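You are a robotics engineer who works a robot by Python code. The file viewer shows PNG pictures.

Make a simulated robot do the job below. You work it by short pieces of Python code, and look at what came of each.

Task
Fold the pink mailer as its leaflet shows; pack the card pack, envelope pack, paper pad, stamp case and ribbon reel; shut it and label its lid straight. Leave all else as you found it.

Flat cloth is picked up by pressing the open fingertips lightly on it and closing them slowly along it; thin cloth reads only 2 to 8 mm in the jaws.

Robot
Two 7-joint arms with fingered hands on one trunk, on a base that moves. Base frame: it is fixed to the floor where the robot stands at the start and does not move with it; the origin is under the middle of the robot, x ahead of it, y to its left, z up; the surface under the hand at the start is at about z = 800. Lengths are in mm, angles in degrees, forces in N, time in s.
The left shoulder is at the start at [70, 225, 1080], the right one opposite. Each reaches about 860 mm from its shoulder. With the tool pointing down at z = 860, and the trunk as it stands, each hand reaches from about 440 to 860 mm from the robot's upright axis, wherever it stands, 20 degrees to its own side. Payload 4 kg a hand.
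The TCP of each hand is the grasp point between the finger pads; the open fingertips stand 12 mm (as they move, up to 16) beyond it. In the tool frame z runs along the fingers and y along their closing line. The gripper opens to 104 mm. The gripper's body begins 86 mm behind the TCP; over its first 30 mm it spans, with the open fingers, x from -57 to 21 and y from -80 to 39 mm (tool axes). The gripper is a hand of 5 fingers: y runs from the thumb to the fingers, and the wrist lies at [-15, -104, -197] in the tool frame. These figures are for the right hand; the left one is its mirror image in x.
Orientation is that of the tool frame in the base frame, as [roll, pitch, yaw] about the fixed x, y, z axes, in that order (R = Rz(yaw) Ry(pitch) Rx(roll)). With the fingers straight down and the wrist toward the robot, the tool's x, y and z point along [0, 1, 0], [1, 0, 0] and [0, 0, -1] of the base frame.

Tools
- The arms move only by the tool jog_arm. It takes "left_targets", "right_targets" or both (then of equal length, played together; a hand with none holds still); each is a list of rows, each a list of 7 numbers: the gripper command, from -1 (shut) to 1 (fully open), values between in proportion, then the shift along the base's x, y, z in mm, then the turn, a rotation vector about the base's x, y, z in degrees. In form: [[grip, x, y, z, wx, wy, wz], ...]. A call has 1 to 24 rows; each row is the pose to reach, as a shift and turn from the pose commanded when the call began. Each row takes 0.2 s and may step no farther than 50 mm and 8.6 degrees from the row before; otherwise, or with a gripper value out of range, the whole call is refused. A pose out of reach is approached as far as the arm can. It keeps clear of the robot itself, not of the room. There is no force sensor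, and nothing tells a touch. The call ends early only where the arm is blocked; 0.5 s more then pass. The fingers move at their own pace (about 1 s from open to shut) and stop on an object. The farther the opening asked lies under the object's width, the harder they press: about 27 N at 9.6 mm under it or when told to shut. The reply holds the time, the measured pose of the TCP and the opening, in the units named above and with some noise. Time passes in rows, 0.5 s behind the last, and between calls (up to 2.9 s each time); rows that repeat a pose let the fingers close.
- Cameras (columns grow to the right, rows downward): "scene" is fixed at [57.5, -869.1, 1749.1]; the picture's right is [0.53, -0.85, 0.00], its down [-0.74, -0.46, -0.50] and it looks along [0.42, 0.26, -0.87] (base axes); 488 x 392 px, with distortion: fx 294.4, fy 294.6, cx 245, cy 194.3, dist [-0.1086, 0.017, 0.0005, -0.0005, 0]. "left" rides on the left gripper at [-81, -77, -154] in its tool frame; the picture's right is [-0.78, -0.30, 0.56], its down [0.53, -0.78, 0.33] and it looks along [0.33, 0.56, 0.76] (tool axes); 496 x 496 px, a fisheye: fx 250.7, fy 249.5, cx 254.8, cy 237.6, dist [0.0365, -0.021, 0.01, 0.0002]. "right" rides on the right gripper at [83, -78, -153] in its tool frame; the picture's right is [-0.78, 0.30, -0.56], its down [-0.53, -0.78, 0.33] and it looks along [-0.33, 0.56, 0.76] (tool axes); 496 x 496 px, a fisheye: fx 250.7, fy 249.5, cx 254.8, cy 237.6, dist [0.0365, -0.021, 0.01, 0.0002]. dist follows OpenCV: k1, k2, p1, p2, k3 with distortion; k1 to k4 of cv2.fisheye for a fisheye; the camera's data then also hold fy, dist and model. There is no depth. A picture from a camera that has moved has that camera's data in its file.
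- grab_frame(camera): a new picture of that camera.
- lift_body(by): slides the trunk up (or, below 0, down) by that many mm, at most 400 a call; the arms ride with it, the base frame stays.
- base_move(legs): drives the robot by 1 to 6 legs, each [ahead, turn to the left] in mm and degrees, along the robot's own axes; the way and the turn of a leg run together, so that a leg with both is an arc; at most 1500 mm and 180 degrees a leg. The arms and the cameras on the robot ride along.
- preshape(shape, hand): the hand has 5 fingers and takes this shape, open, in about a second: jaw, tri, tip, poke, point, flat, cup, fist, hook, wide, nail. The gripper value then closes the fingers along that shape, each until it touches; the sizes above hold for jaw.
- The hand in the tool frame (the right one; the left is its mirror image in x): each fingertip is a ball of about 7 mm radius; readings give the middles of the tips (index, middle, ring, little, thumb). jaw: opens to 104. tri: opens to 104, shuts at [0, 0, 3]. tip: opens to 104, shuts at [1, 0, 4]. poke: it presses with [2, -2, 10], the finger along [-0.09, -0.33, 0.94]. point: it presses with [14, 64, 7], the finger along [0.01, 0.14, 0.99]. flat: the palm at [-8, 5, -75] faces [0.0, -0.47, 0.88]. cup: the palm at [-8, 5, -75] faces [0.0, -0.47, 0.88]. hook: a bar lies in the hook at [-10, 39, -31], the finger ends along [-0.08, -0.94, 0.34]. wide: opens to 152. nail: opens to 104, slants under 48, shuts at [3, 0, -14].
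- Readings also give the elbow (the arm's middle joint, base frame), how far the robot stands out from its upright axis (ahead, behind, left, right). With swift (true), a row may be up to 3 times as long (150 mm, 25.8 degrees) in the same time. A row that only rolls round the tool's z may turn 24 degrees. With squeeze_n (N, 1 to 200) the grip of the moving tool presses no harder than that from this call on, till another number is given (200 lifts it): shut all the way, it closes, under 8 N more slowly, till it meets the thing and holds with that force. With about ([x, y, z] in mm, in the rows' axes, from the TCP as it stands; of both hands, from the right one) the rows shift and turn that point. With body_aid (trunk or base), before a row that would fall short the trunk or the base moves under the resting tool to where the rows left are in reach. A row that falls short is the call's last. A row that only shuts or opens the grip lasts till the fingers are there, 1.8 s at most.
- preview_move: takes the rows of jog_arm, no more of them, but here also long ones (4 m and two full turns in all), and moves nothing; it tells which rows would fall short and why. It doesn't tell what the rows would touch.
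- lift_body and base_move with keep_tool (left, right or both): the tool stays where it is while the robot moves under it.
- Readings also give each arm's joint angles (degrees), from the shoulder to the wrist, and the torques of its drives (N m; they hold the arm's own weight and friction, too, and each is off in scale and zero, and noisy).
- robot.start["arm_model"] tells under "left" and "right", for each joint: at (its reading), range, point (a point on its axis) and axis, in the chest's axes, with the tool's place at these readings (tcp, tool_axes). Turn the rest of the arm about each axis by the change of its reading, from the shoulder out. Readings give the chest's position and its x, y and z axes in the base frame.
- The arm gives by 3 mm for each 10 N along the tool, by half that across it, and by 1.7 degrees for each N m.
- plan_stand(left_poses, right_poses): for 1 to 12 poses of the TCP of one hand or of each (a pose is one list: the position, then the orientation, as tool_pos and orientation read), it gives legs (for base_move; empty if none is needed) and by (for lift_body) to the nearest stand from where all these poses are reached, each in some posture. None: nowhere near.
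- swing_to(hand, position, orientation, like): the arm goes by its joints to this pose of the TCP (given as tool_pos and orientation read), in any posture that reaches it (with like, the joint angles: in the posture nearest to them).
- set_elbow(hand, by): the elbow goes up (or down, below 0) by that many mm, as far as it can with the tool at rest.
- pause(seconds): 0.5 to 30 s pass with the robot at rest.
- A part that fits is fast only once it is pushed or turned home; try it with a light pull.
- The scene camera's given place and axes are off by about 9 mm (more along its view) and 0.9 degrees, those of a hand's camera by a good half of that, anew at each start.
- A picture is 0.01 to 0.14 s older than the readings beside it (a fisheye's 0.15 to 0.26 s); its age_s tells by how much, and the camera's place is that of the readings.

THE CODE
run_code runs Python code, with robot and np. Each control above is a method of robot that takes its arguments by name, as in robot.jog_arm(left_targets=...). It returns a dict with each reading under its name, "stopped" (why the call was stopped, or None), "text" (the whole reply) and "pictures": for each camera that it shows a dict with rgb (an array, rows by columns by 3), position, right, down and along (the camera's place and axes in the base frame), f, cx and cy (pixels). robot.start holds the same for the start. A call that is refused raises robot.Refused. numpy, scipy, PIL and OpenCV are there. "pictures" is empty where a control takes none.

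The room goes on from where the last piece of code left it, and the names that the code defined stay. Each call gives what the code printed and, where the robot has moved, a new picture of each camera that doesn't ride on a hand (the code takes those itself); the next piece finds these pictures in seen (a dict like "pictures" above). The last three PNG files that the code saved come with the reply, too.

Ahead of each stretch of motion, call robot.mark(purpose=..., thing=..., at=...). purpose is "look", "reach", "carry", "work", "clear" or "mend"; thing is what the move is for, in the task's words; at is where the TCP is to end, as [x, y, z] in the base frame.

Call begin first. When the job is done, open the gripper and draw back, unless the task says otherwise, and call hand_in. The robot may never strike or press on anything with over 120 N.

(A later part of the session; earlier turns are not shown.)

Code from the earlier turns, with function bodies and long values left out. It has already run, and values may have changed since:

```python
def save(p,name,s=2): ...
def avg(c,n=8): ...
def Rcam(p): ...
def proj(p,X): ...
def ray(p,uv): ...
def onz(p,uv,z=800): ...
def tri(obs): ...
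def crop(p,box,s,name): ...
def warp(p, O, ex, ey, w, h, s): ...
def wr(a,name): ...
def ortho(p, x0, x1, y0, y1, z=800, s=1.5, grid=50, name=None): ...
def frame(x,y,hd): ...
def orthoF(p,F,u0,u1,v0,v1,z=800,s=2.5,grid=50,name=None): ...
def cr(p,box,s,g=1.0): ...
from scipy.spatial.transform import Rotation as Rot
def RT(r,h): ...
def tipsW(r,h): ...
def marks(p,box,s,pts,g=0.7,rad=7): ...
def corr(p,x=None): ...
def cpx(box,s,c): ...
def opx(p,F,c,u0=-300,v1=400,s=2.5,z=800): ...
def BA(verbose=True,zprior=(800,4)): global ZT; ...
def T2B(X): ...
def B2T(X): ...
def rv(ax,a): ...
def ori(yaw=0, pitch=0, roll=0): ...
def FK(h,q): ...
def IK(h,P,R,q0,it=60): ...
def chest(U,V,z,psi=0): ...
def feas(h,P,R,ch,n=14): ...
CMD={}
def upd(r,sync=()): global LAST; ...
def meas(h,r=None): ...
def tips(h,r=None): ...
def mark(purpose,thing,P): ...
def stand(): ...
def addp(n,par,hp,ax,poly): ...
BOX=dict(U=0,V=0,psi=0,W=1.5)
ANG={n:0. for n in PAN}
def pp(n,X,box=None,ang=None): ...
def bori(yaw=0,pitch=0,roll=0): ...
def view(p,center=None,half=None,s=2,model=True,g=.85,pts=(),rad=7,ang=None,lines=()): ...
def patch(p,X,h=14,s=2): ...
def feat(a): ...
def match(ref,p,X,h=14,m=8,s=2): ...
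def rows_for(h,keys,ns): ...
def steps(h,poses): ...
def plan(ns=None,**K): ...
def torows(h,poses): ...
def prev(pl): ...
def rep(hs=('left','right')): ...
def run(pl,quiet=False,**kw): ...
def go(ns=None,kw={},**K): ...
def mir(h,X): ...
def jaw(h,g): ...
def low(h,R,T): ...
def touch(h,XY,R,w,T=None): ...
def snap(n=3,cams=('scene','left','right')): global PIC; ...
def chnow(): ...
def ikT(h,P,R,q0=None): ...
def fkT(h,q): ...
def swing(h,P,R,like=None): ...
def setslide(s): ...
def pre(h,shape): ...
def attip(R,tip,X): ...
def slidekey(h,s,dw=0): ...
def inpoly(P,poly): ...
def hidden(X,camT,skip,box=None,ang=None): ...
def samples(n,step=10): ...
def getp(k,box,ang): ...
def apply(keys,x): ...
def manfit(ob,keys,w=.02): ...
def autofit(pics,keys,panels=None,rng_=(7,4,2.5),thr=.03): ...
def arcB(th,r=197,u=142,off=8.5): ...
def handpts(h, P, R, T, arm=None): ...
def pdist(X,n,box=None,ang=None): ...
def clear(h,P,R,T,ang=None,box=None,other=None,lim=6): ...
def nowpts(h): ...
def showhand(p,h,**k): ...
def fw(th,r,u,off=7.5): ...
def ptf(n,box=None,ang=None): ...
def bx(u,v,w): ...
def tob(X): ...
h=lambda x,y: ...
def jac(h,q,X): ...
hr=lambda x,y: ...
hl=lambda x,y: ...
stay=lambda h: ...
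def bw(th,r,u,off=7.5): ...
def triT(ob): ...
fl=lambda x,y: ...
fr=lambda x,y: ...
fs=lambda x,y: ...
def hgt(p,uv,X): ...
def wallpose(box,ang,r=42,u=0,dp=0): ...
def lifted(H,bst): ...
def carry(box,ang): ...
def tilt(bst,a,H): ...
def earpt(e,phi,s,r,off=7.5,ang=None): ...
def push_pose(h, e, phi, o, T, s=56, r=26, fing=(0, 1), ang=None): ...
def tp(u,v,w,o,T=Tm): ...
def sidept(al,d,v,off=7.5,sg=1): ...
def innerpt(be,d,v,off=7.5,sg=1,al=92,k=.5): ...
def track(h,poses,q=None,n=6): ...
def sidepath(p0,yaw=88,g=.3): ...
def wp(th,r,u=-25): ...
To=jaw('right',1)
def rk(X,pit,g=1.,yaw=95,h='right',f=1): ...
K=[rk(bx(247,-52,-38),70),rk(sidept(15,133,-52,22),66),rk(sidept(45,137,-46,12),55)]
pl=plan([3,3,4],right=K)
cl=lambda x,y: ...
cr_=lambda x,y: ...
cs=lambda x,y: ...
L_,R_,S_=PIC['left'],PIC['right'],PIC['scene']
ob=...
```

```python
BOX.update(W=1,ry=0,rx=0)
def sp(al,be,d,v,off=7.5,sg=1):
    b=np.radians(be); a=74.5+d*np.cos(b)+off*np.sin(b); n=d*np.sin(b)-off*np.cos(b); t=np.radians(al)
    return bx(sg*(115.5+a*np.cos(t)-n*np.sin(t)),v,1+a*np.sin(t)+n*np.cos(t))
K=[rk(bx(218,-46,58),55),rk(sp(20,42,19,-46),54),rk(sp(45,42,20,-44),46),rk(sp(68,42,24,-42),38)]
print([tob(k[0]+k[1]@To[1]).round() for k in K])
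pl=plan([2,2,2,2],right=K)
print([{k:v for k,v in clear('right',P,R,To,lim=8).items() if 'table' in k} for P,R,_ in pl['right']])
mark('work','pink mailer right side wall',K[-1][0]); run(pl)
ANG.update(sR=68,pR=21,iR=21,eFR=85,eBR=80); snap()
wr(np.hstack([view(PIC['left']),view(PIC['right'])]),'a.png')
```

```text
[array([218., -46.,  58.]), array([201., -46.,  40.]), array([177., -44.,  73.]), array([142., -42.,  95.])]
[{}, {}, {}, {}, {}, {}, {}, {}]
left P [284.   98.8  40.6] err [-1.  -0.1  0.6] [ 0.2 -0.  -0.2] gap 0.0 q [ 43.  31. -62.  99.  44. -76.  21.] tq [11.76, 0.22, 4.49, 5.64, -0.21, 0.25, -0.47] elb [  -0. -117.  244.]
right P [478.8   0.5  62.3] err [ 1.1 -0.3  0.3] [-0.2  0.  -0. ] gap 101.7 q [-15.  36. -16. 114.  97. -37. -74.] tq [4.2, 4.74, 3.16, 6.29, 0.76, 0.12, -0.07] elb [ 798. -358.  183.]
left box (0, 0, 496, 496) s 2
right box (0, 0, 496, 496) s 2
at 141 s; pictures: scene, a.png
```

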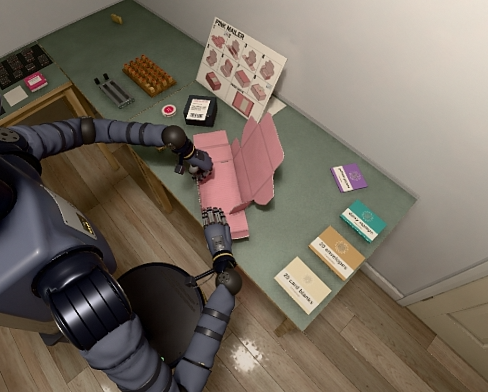

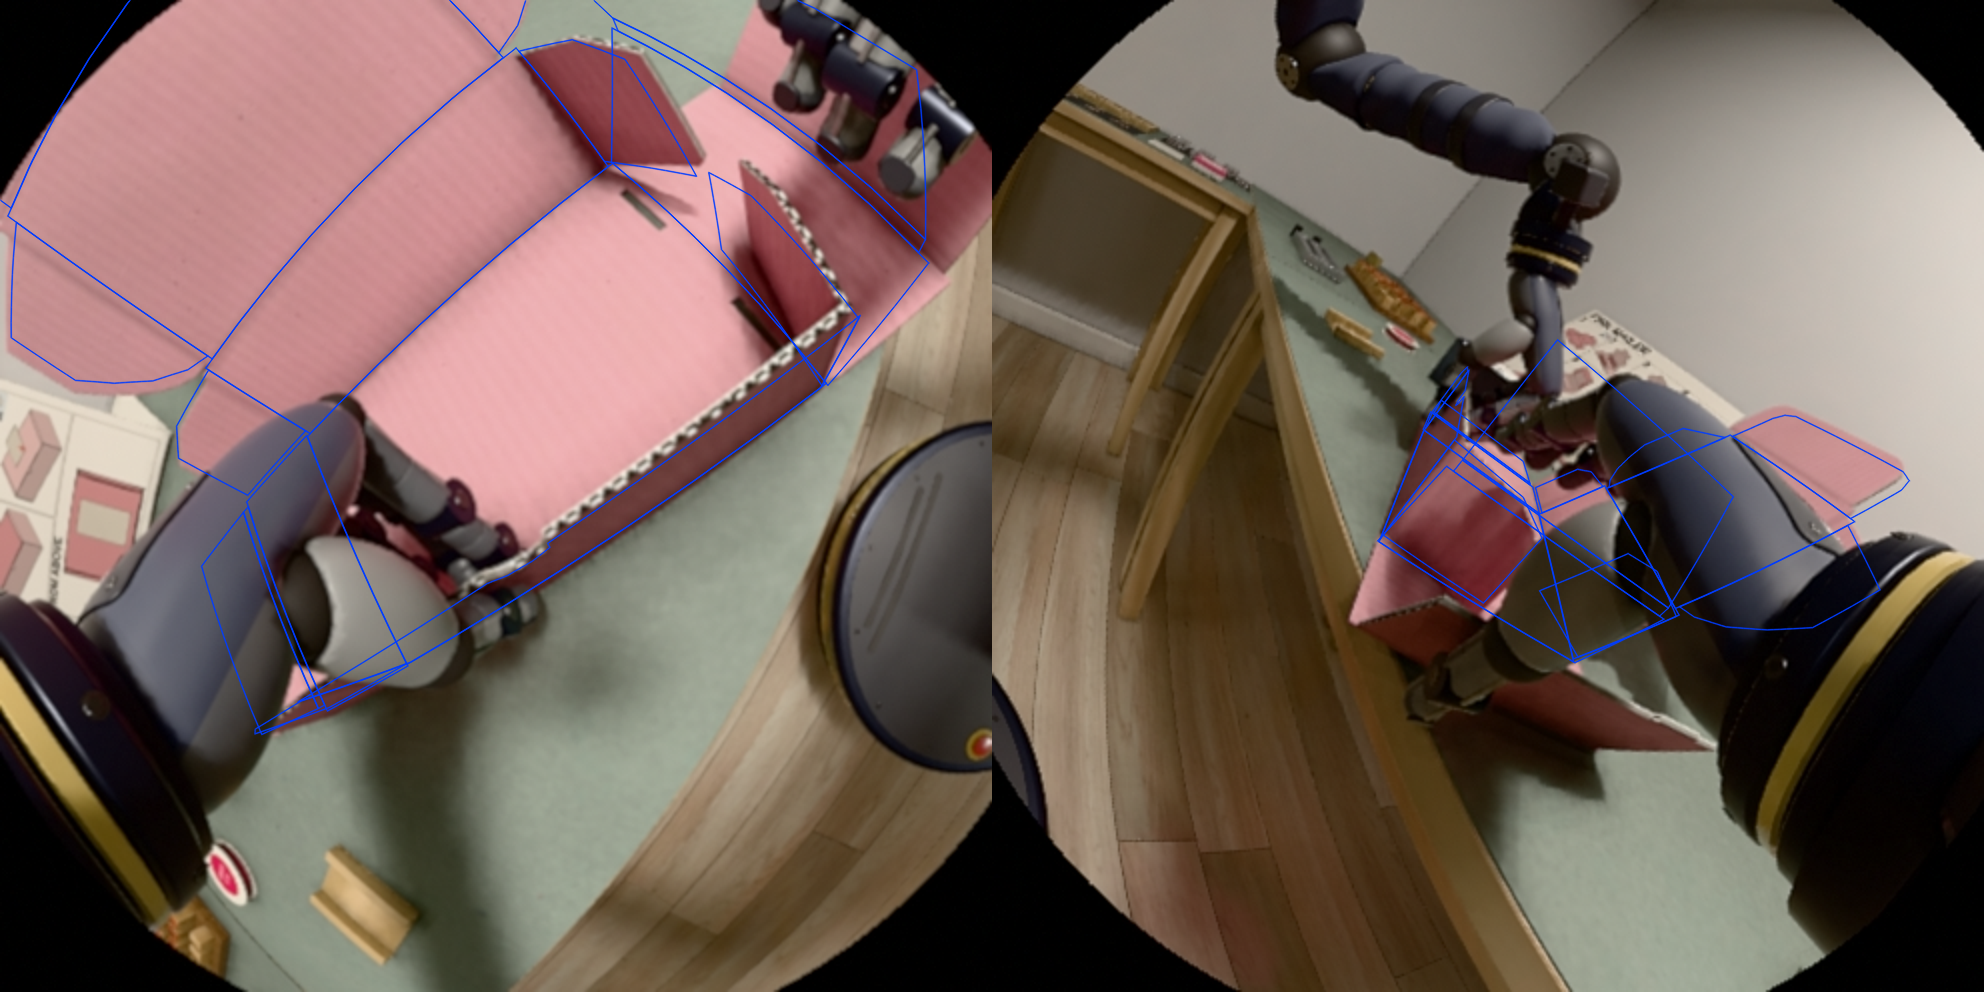

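```python
ANG.update(sR=0,pR=25,iR=25,eFR=72,eBR=72,F=91)
ob=[(PIC['left'],'sR',(190,75),hl(713,88)),(PIC['left'],'sR',(190,-75),hl(948,285)),(PIC['left'],'F',(112.5,-149),hl(848,308)),(PIC['left'],'B',(112.5,149),hl(520,50)),(PIC['left'],'B',(-112.5,149),hl(207,372)),(PIC['left'],'base',(112.5,74),hl(608,165)),(PIC['right'],'sR',(190,-75),hr(1350,620)),(PIC['right'],'iR',(271,-68),hr(1447,598)),(PIC['right'],'iR',(271,68),hr(1715,745)),(PIC['right'],'iR',(197,71),hr(1597,750))]
manfit(ob,['U','V','psi','F','B','sR','pR','iR'],w=.05)
print(tob(tips('right')).round(1),tob(CMD['left'][0]),tob(pp('iR',(271,0))))
wr(np.hstack([view(PIC['left']),view(PIC['right'])]),'a.png')
```

```text
{'U': 342.1, 'V': 146.4, 'psi': -32.5, 'F': 90.4, 'B': 67.4, 'sR': 0.6, 'pR': 38.3, 'iR': 16.5} [ 1.3 -1.5 -0.1 -1.3  0.8 -0.8 -2.1 -1.2 -2.4  0.5 -1.5  0.5  0.1  0.4 -2.2 -1.1 -1.1 -0.1  1.4  0.5]
[[145.8 -60.3  96.4]
 [143.9 -43.1  96.8]
 [143.5 -25.9  97.9]
 [156.9  -9.  112.5]
 [238.4 -46.1  24.3]] [-22.7 -70.7  40. ] [237.4   0.   67.1]
left box (0, 0, 496, 496) s 2
right box (0, 0, 496, 496) s 2
at 141 s; pictures: a.png
```

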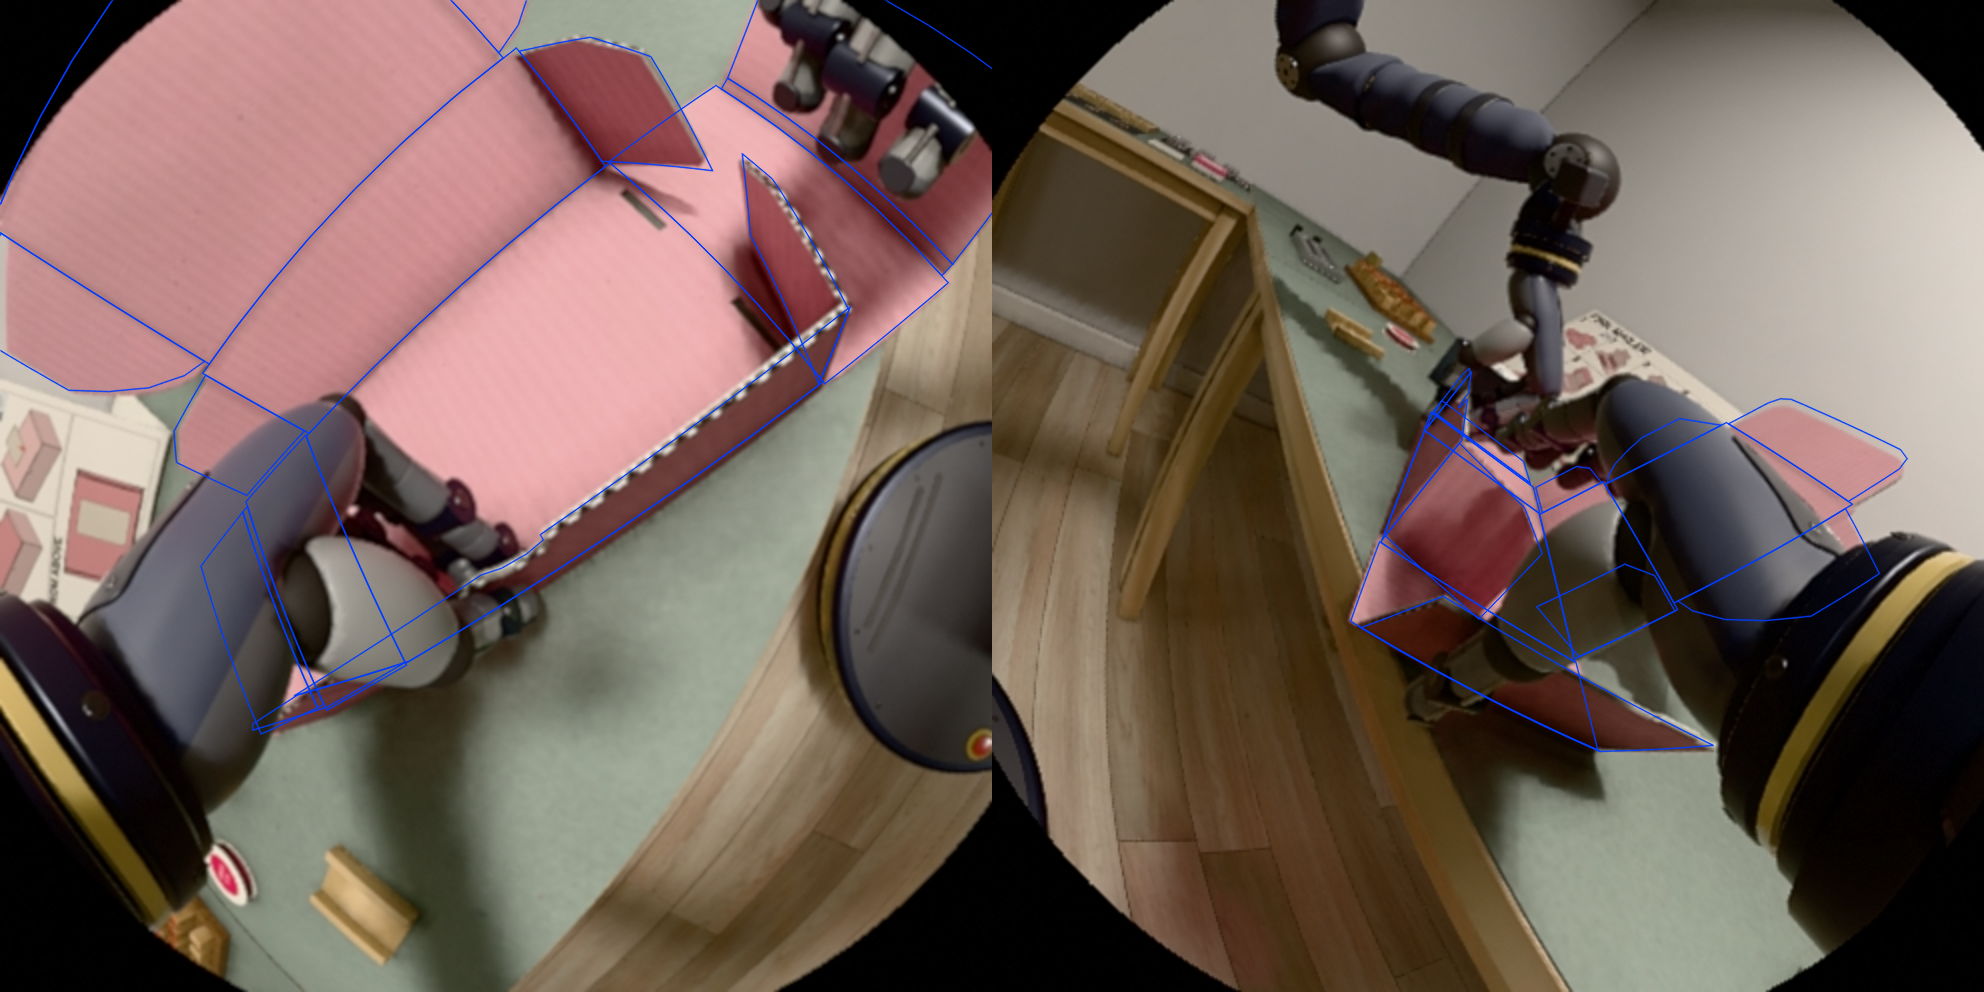

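```python
ANG.update(B=65)
Bold=dict(BOX); BOX['V']-=20
PLb=tob(CMD['left'][0]+[0,-20,0]); RLb=CMD['left'][1]
def lw(dth,dw=0):
    Rx=rv(rv([0,0,1],BOX['psi'])@[1,0,0],-dth); H=bx(0,-74,1)
    return (H+Rx@(bx(*PLb)-H)+[0,0,dw],Rx@RLb,-1.)
tk=lambda X,pit,g=1.,yaw=92:rk(X,pit,g,yaw,'right',4)
KR=[tk(bx(226,-50,-4),56),tk(bx(182,-57,-21),70),tk(sidept(20,62,-56,12),70),tk(sidept(45,61,-52,8),70),tk(sidept(70,59,-48,7.5),68),tk(sidept(89,57,-45,7.5),62)]
KL=[lw(-5,.5),lw(-11,0),lw(-11,-3),lw(-11,-3),lw(-3,-2),lw(0,-1.5)]
ns=[3,3,2,2,2,2]
pl=plan(ns,left=KL,right=KR)
for (P,R,g_),(PL_,RL_,_),al in zip(KR,KL,[0,0,20,45,70,89]):
    print(al,tob(P).round(),tob(P+R@To[1]).round(),clear('right',P,R,To,dict(ANG,sR=al,eFR=max(72,al),eBR=max(72,al)),other=handpts('left',PL_,RL_,jaw('left',-1)),lim=10))
for o in track('right',KR): print(*o)
r=prev(pl)
```

```text
0 [195. -51.  46.] [158. -41.  93.] {'hands': (143, 'f0')}
0 [164. -58.  35.] [139. -47.  89.] {'sR:th': 5.9, 'pR:th': 5.9, 'iR:palm': -9.6, 'iR:f3': 10.0, 'iR:th': 6.4, 'hands': (132, 'f1')}
20 [160. -57.  67.] [135. -46. 121.] {'sR:th': 1.1, 'pR:th': 1.1, 'iR:palm': 0.9, 'iR:f0': 6.7, 'iR:th': 3.9, 'iR:f3': 3.7, 'iR:f2': 6.9, 'iR:f1': 9.7, 'hands': (113, 'f0')}
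45 [146. -53.  95.] [122. -42. 149.] {'sR:th': 0.2, 'pR:th': 2.6, 'iR:th': 8.0, 'hands': (94, 'f0')}
70 [122. -49. 109.] [ 96. -39. 163.] {'sR:th': -0.2, 'pR:th': 7.3, 'hands': (61, 'f0')}
89 [ 98. -46. 111.] [ 66. -36. 161.] {'eFR:th': 3.2, 'sR:th': -0.2, 'hands': (48, 'f0')}
[ -24.   21.   -5.  103.  122.  -52. -109.] 0.0 [ 724. -415.  159.]
[ -18.   11.   -4.   87.  131.  -66. -124.] 0.0 [ 668. -390.  135.]
[ -19.   12.   -4.   95.  130.  -62. -119.] 0.1 [ 675. -398.  139.]
[ -19.   12.   -6.  100.  128.  -57. -115.] 0.1 [ 678. -394.  138.]
[ -16.   13.   -9.  103.  124.  -51. -110.] 0.1 [ 680. -381.  135.]
[ -13.   16.  -14.  106.  116.  -42. -101.] 0.2 [ 694. -361.  135.]
14 rows: every row is in reach
left fingertips at the last pose, as now bent (base frame): [[431.0, -418.0, 834.0], [445.0, -408.0, 836.0], [457.0, -396.0, 839.0], [471.0, -389.0, 851.0], [429.0, -405.0, 838.0]]
right fingertips at the last pose, as now bent (base frame): [[381.0, -487.0, 962.0], [393.0, -499.0, 962.0], [403.0, -513.0, 964.0], [401.0, -536.0, 970.0], [345.0, -531.0, 858.0]]
at 141 s; pictures: scene
```

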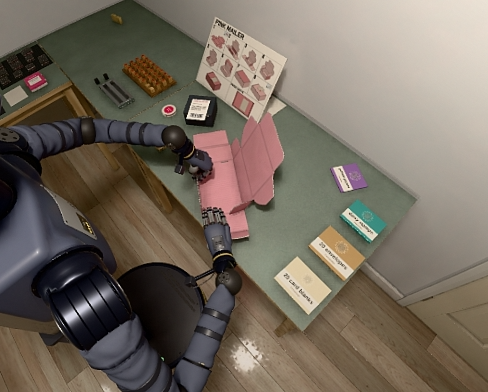

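```python
mark('work','pink mailer right side wall',KR[3][0]); go(ns[:4],left=KL[:4],right=KR[:4])
ANG.update(sR=45,F=80); snap()
print(tob(tips('right')).round(1))
wr(np.hstack([view(PIC['left']),view(PIC['right'])]),'a.png')
```

```text
left P [280.7  72.5  38.8] err [-0.2 -0.   1.9] [ 0.4 -0.1  0.1] gap 0.0 q [ 36.  38. -62. 111.  35. -66.  27.] tq [7.8, 2.26, 2.67, 4.37, -0.24, 0.25, -0.43] elb [ -38. -160.  234.]
right P [436.6   2.   94.1] err [-0.4 -1.5 -0.5] [-0.2 -0.1 -0.1] gap 101.7 q [ -19.   14.   -7.  100.  129.  -56. -116.] tq [2.99, 0.65, 0.69, 7.89, 1.32, -0.93, -0.03] elb [ 683. -396.  137.]
[[123.5 -61.4 148.7]
 [122.8 -44.1 149.3]
 [123.8 -26.9 149.7]
 [143.5 -10.6 154.3]
 [167.3 -53.6  35.7]]
left box (0, 0, 496, 496) s 2
right box (0, 0, 496, 496) s 2
at 144 s; pictures: scene, a.png
```

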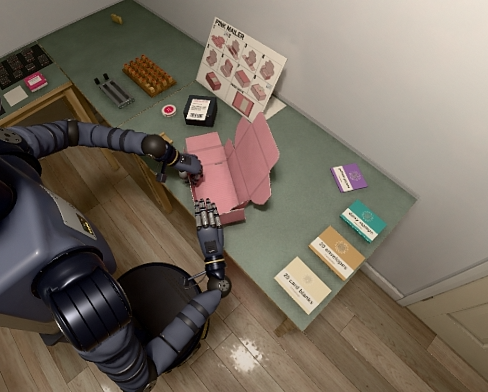

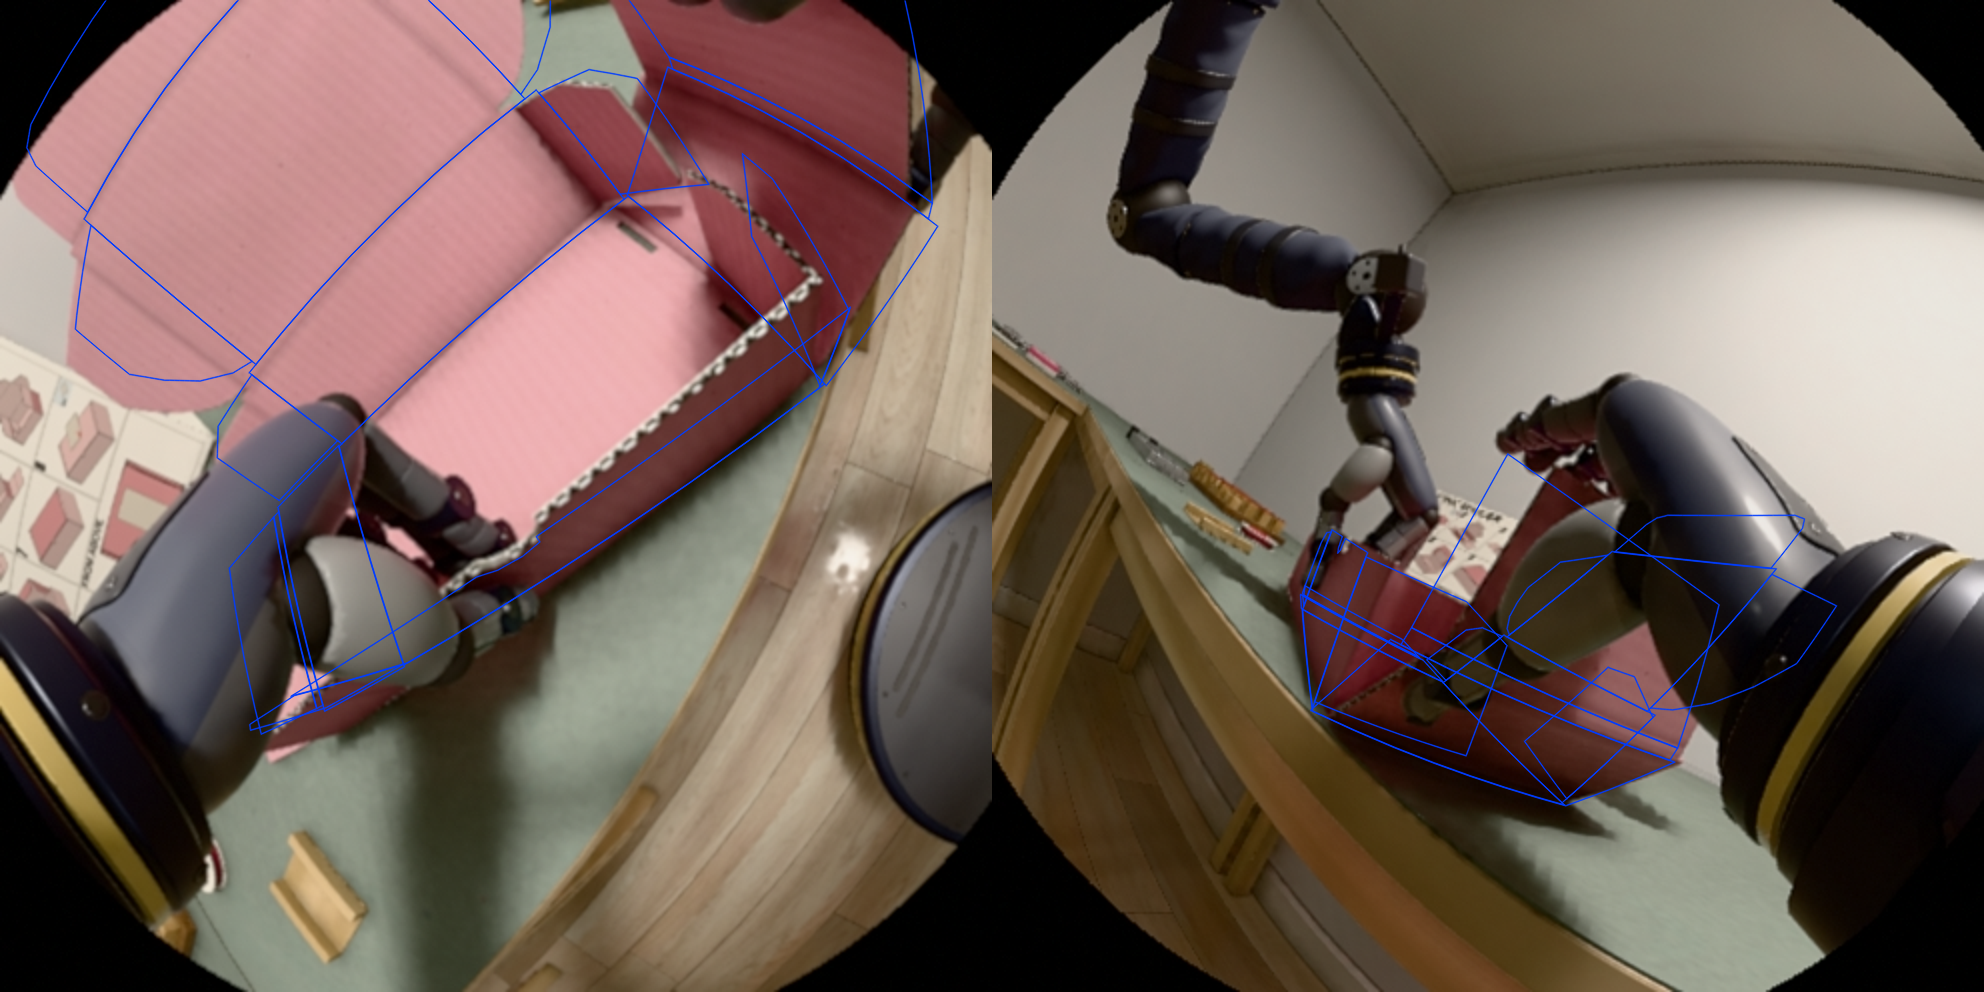

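```python
L_,R_,S_=PIC['left'],PIC['right'],PIC['scene']
BOX['psi']+=5; ANG.update(eFR=82)
ob=[(L_,'F',(112.5,-149),hl(818,278)),(L_,'B',(112.5,149),hl(512,105)),(L_,'base',(112.5,74),hl(602,212)),(L_,'eFR',(183,-131.5),hl(685,172)),(L_,'sR',(190,-75),hl(908,203)),(L_,'sR',(190,75),hl(648,72)),(L_,'base',(115.5,-75),hl(812,380)),(R_,'base',(115.5,-75),hr(1322,715)),(R_,'sR',(190,75),hr(1680,763)),(R_,'base',(115.5,75),hr(1572,803)),(R_,'iR',(271,-68),hr(1545,472)),(R_,'F',(112.5,-149),hr(1375,560))]
manfit(ob,['U','V','psi','W','ry','rx','F','sR','pR','eFR'],w=.05)
print(tob(tips('right')).round(1),tob(tips('left')).round(1),tob(pp('base',[(115,74),(115,-74),(-115,74),(-115,-74)])).round(1))
wr(np.hstack([view(PIC['left']),view(PIC['right'])]),'a.png')
wr(view(PIC['scene'],center=bx(20,0,0),half=90,s=6,model=True),'b.png')
```

```text
{'U': 338.1, 'V': 129.6, 'psi': -29.1, 'W': -1.4, 'ry': -0.8, 'rx': -0.7, 'F': 81.2, 'sR': 42.7, 'pR': 31.7, 'eFR': 82.0} [ 1.1  3.4  0.5 -0.7  1.3 -3.2 -1.5 -2.3  1.9  2.5 -2.   1.3 -0.  -3.5  1.6  0.4 -3.4  1.2 -3.6 -0.4 -0.1 -1.1  5.4  1. ]
[[124.8 -69.3 148.7]
 [125.1 -52.  149.3]
 [127.1 -34.9 149.7]
 [147.7 -19.7 154.3]
 [169.  -64.1  35.7]] [[-15.1 -75.5  34.8]
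 [-33.8 -73.8  37.2]
 [-48.9 -74.6  40.1]
 [-64.1 -70.8  52.1]
 [-20.8 -87.7  36.3]] [[ 115.    74.    -0.7]
 [ 115.   -74.     1.1]
 [-115.    74.    -4. ]
 [-115.   -74.    -2.1]]
left box (0, 0, 496, 496) s 2
right box (0, 0, 496, 496) s 2
scene box (125, 102, 305, 282) s 6
at 144 s; pictures: a.png, b.png
```

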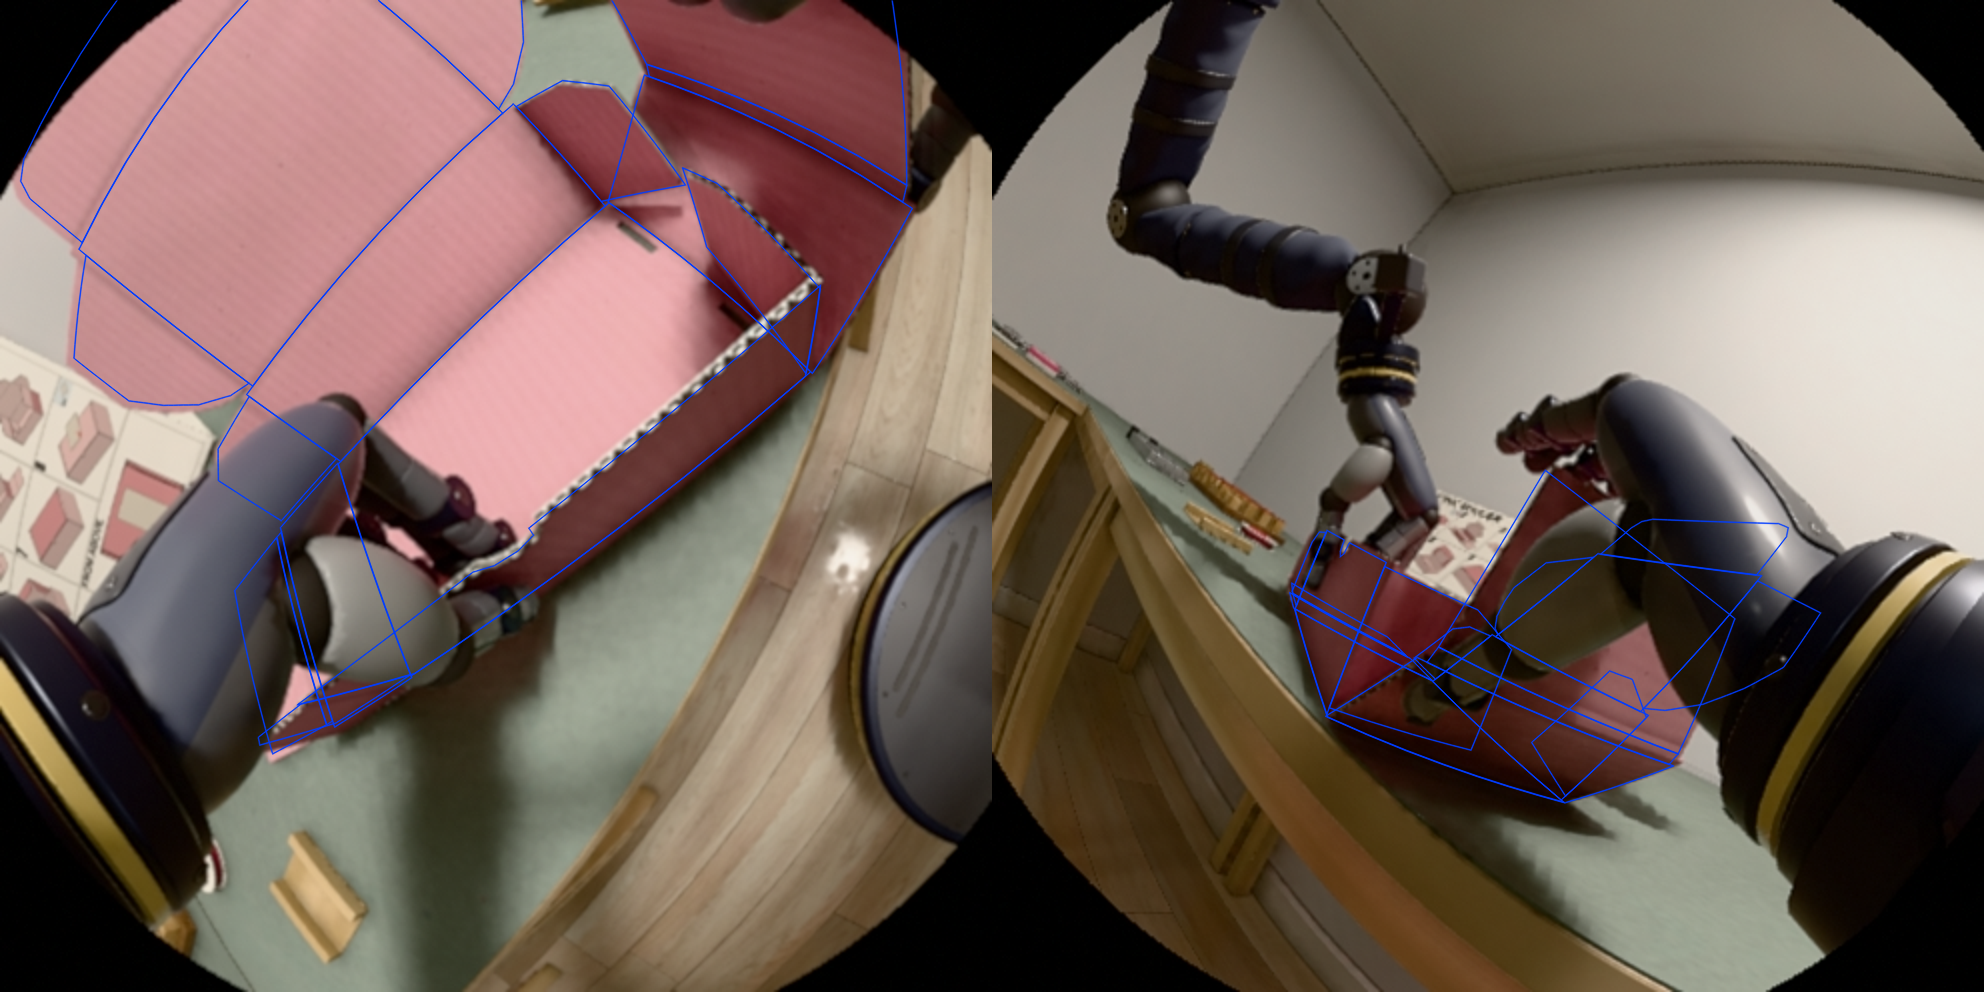

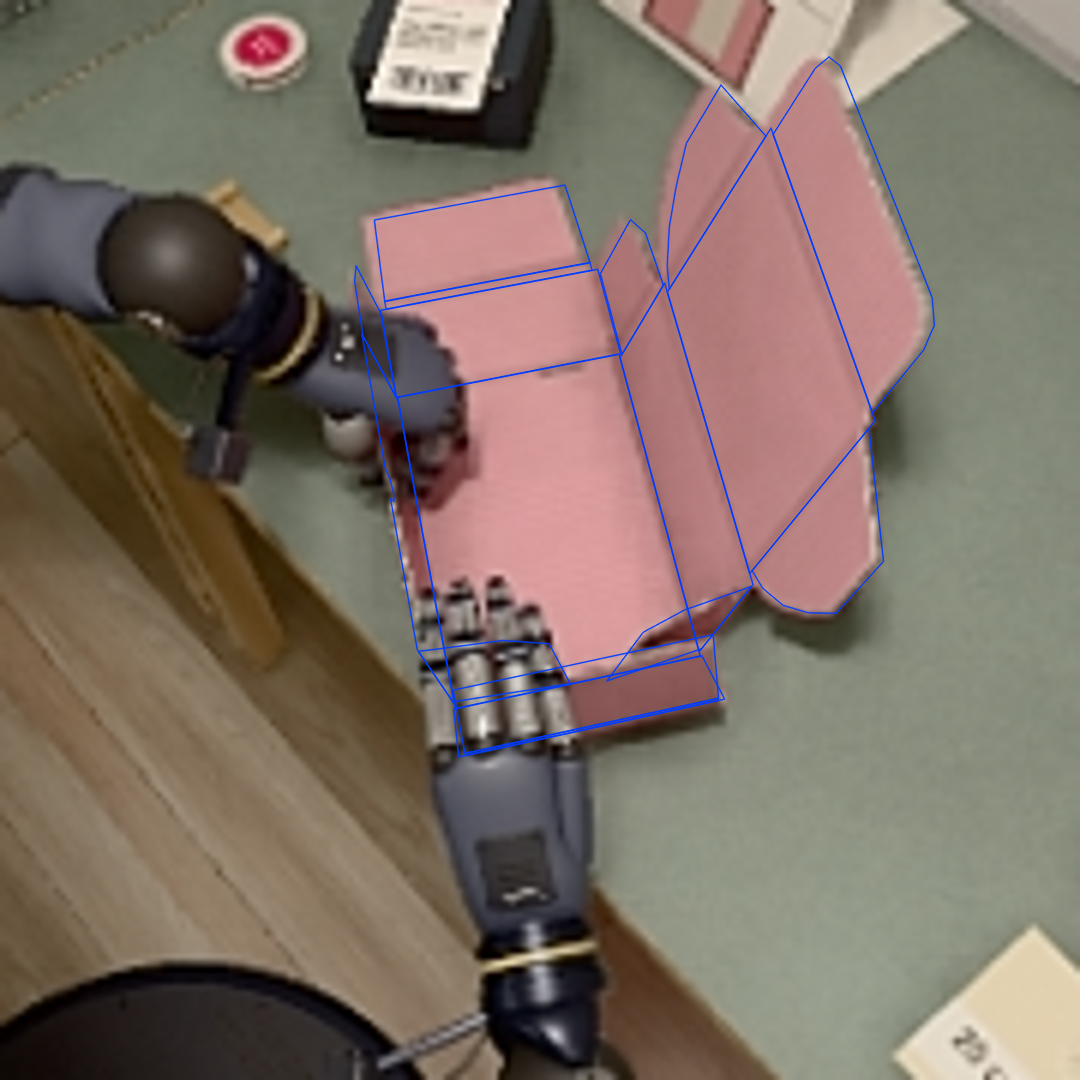

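```python
BOX.update(W=1,rx=0,ry=0,psi=-28.3,U=337.3,V=129); ANG.update(sR=43,pR=31.7,iR=16.5)
PLb=tob(CMD['left'][0]); RLb=CMD['left'][1]
th=tob(CMD['right'][0]+CMD['right'][1]@To[4]); print(th, PLb)
def hand2(Xth,Xf,g=None,h='right',f=1):
    # pose with the thumb tip at Xth and the line thumb->finger f through Xf, index side toward the front
    d=np.linalg.norm(Xf-Xth)
    if g is None: g=float(np.clip((np.sqrt(d*d-125)-15)/103*2-1,-1,1))
    T=jaw(h,g); a=T[f]-T[4]; a/=np.linalg.norm(a); b=(Xf-Xth)/d
    xv=rv([0,0,1],BOX['psi'])@[0,-1 if h=='right' else 1,0]
    R=Rot.align_vectors([b,xv],[a,[1,0,0]],weights=[1000,1])[0].as_matrix()
    return attip(R,T[4],Xth),R,g
v0=th[1]
KR=[hand2(sidept(67,62,v0),sidept(67,62,v0)+rv([0,0,1],BOX['psi'])@[-42,26,108],1.),hand2(sidept(87,62,v0),sidept(87,62,v0)+rv([0,0,1],BOX['psi'])@[-48,36,88])]
KL=[lw(5,.5),lw(11,1)]
for (P,R,g_),al in zip(KR,[67,87]):
    print(tob(P).round(),g_,tob(P+jaw('right',g_)@R.T).round(),clear('right',P,R,jaw('right',g_),dict(ANG,sR=al,F=90,eFR=max(82,al),eBR=max(72,al)),other=nowpts('left'),lim=10))
for o in track('right',KR): print(*o)
pl=plan([2,3],left=KL,right=KR); r=prev(pl)
```

```text
[165.5 -63.9  38.5] [-22.9 -76.4  36.9]
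[128. -56. 111.] 1.0 [[105. -55. 165.]
 [105. -38. 163.]
 [109. -21. 163.]
 [128.  -6. 165.]
 [147. -64.  55.]] {'sR:th': -0.3, 'pR:th': 5.2, 'hands': (90, 'f0')}
[104. -51. 109.] 0.765432640127008 [[ 77. -44. 155.]
 [ 78. -28. 151.]
 [ 83. -11. 150.]
 [102.   3. 153.]
 [126. -64.  63.]] {'F:th': 9.3, 'eFR:th': 5.4, 'sR:th': -0.3, 'pR:th': 6.8, 'hands': (73, 'f0')}
[ -17.   14.   -9.  102.  129.  -50. -107.] 0.1 [ 683. -384.  136.]
[-15.  17. -16. 107. 121. -34. -94.] 0.0 [ 701. -372.  138.]
5 rows: every row is in reach
left fingertips at the last pose, as now bent (base frame): [[432.0, -418.0, 833.0], [446.0, -406.0, 835.0], [457.0, -394.0, 839.0], [471.0, -388.0, 850.0], [428.0, -405.0, 838.0]]
right fingertips at the last pose, as now bent (base frame): [[388.0, -501.0, 960.0], [399.0, -513.0, 957.0], [408.0, -528.0, 955.0], [405.0, -552.0, 958.0], [335.0, -525.0, 857.0]]
at 144 s; pictures: scene
```

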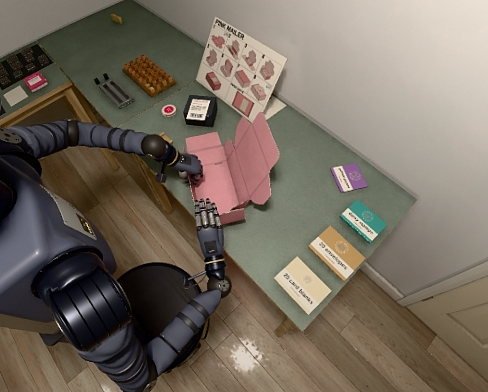

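```python
mark('work','pink mailer right side wall',KR[-1][0]); run(pl)
ANG.update(sR=84,F=90,eFR=88,eBR=86); snap()
print(tob(tips('right')).round(1))
wr(np.hstack([view(PIC['left']),view(PIC['right'])]),'a.png')
```

```text
left P [282.5  77.3  40.3] err [-1.7 -1.4  2.6] [ 0.7 -0.3 -0.2] gap 0.0 q [ 42.  33. -63. 104.  44. -76.  23.] tq [9.34, 0.35, 3.43, 5.63, -0.04, 0.53, -0.31] elb [ -12. -130.  241.]
right P [405.8  34.2 108.2] err [ 1.  -0.2 -0.9] [-0.3 -0.  -0. ] gap 94.4 q [-15.  18. -16. 107. 120. -34. -94.] tq [4.93, 0.92, 0.16, 8.09, 0.88, -0.43, 0.03] elb [ 701. -371.  138.]
[[ 76.7 -44.1 150.4]
 [ 78.6 -27.5 149.1]
 [ 86.2 -11.2 145.3]
 [101.6   2.8 148. ]
 [125.3 -63.1  61.4]]
left box (0, 0, 496, 496) s 2
right box (0, 0, 496, 496) s 2
at 145 s; pictures: scene, a.png
```

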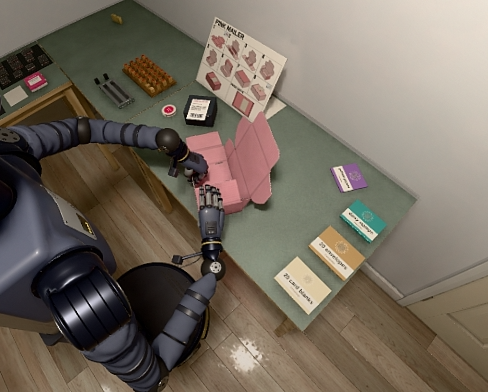

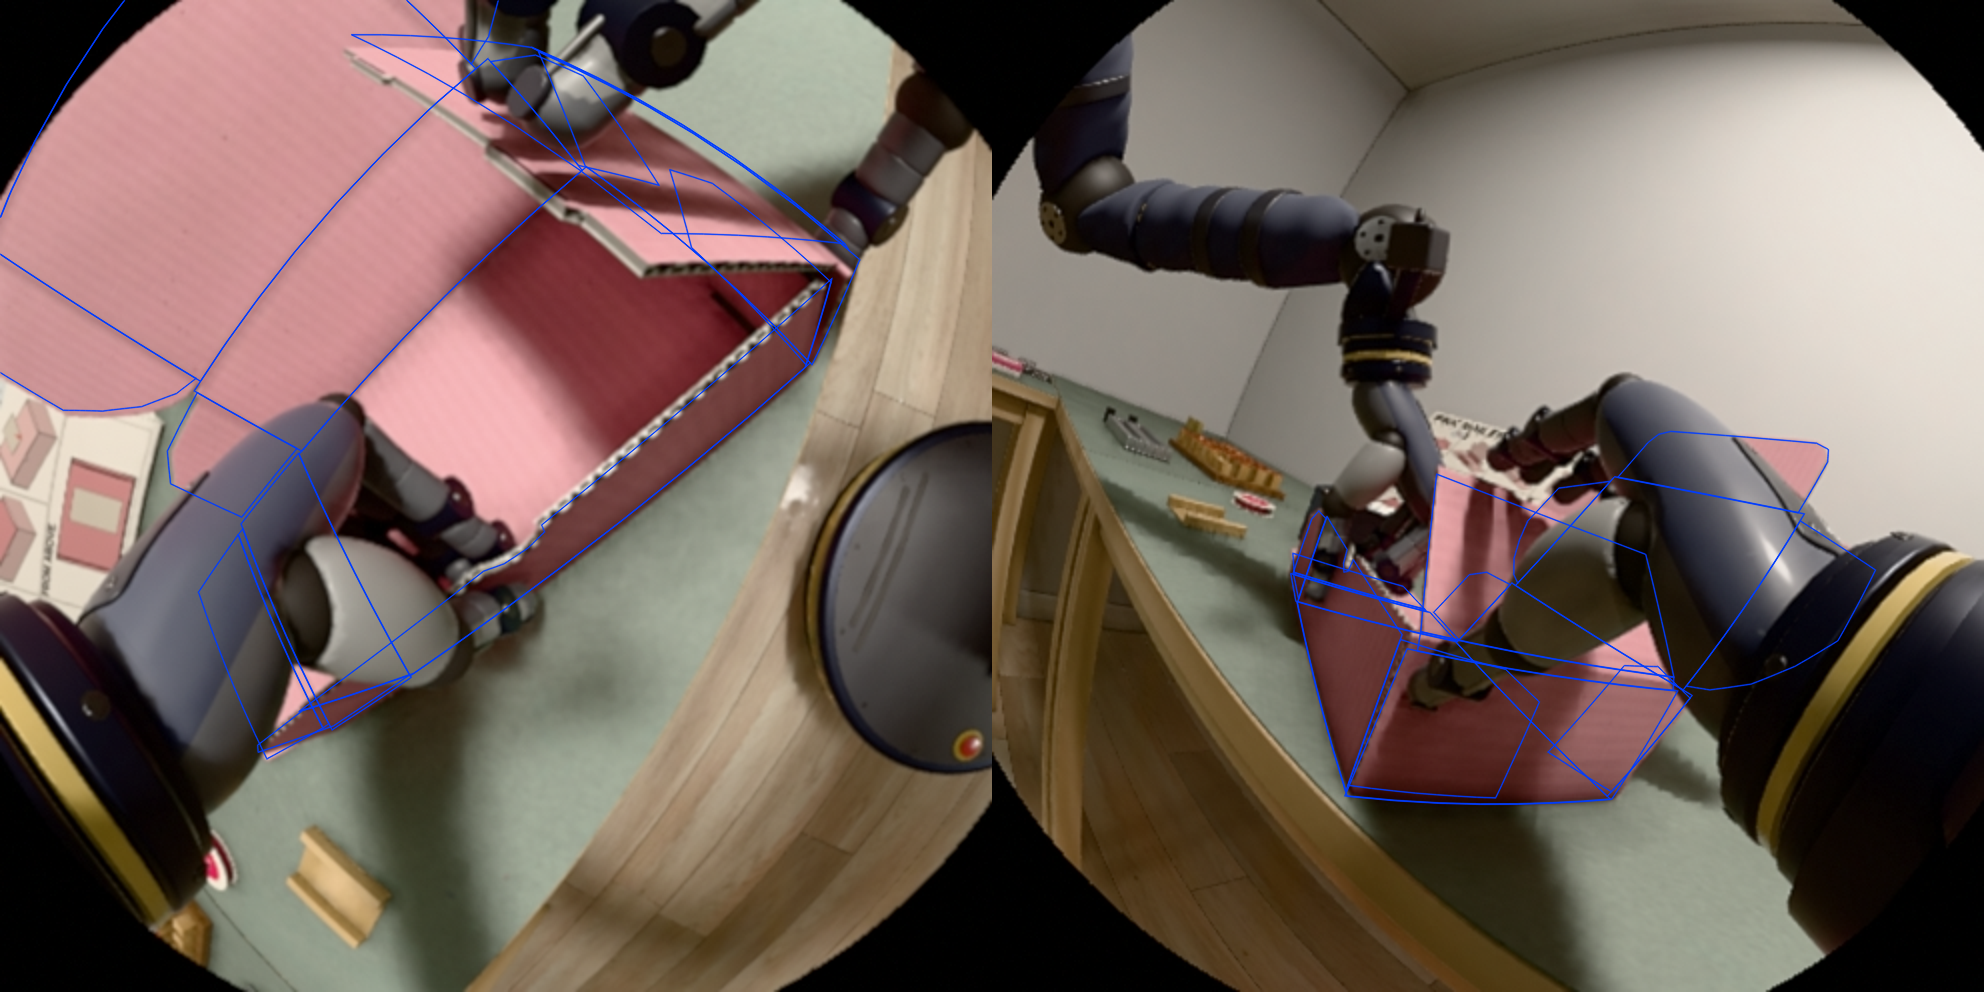

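```python
L_,R_,S_=PIC['left'],PIC['right'],PIC['scene']
ob=[(L_,'F',(112.5,-149),hl(825,283)),(L_,'iR',(271,-68),hl(640,272)),(L_,'iR',(271,68),hl(346,50)),(L_,'sR',(190,-75),hl(850,272)),(L_,'base',(115.5,-75),hl(812,362)),(R_,'base',(115.5,-75),hr(1350,795)),(R_,'sR',(190,75),hr(1682,692)),(R_,'base',(115.5,75),hr(1612,798)),(R_,'iR',(271,-68),hr(1440,466)),(R_,'sR',(190,-75),hr(1405,645)),(L_,'B',(-112.5,149),hl(197,392))]
manfit(ob,['U','V','psi','F','sR','pR','iR'],w=.05)
autofit([S_,L_],['B'],panels=['lid','tuck','wL','wR'])
wr(np.hstack([view(S_,center=bx(100,30,60),half=45,s=10,model=False),view(S_,center=bx(100,30,60),half=45,s=10,model=True)]),'b.png')
wr(np.hstack([view(L_,center=(330,110),half=110,s=4,model=False,g=.6),view(R_,center=(290,310),half=110,s=4,model=False,g=.7)]),'a.png')
```

```text
{'U': 336.8, 'V': 129.5, 'psi': -28.6, 'F': 90.5, 'sR': 85.7, 'pR': 31.2, 'iR': 18.0} [ 1.6 -1.7 -2.  -3.2 -0.9 -0.3  1.6 -2.6 -0.7  2.4 -3.5 -0.6 -4.2 -1.9 -0.8  0.2 -5.1  5.3 -1.  -0.6 -1.7 -1.2]
{'B': 65.4} bias [0.1 0.1] 84 med 0.2
scene box (182, 156, 272, 246) s 10
scene box (182, 156, 272, 246) s 10
left box (220, 0, 440, 220) s 4
right box (180, 200, 400, 420) s 4
at 145 s; pictures: b.png, a.png
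```

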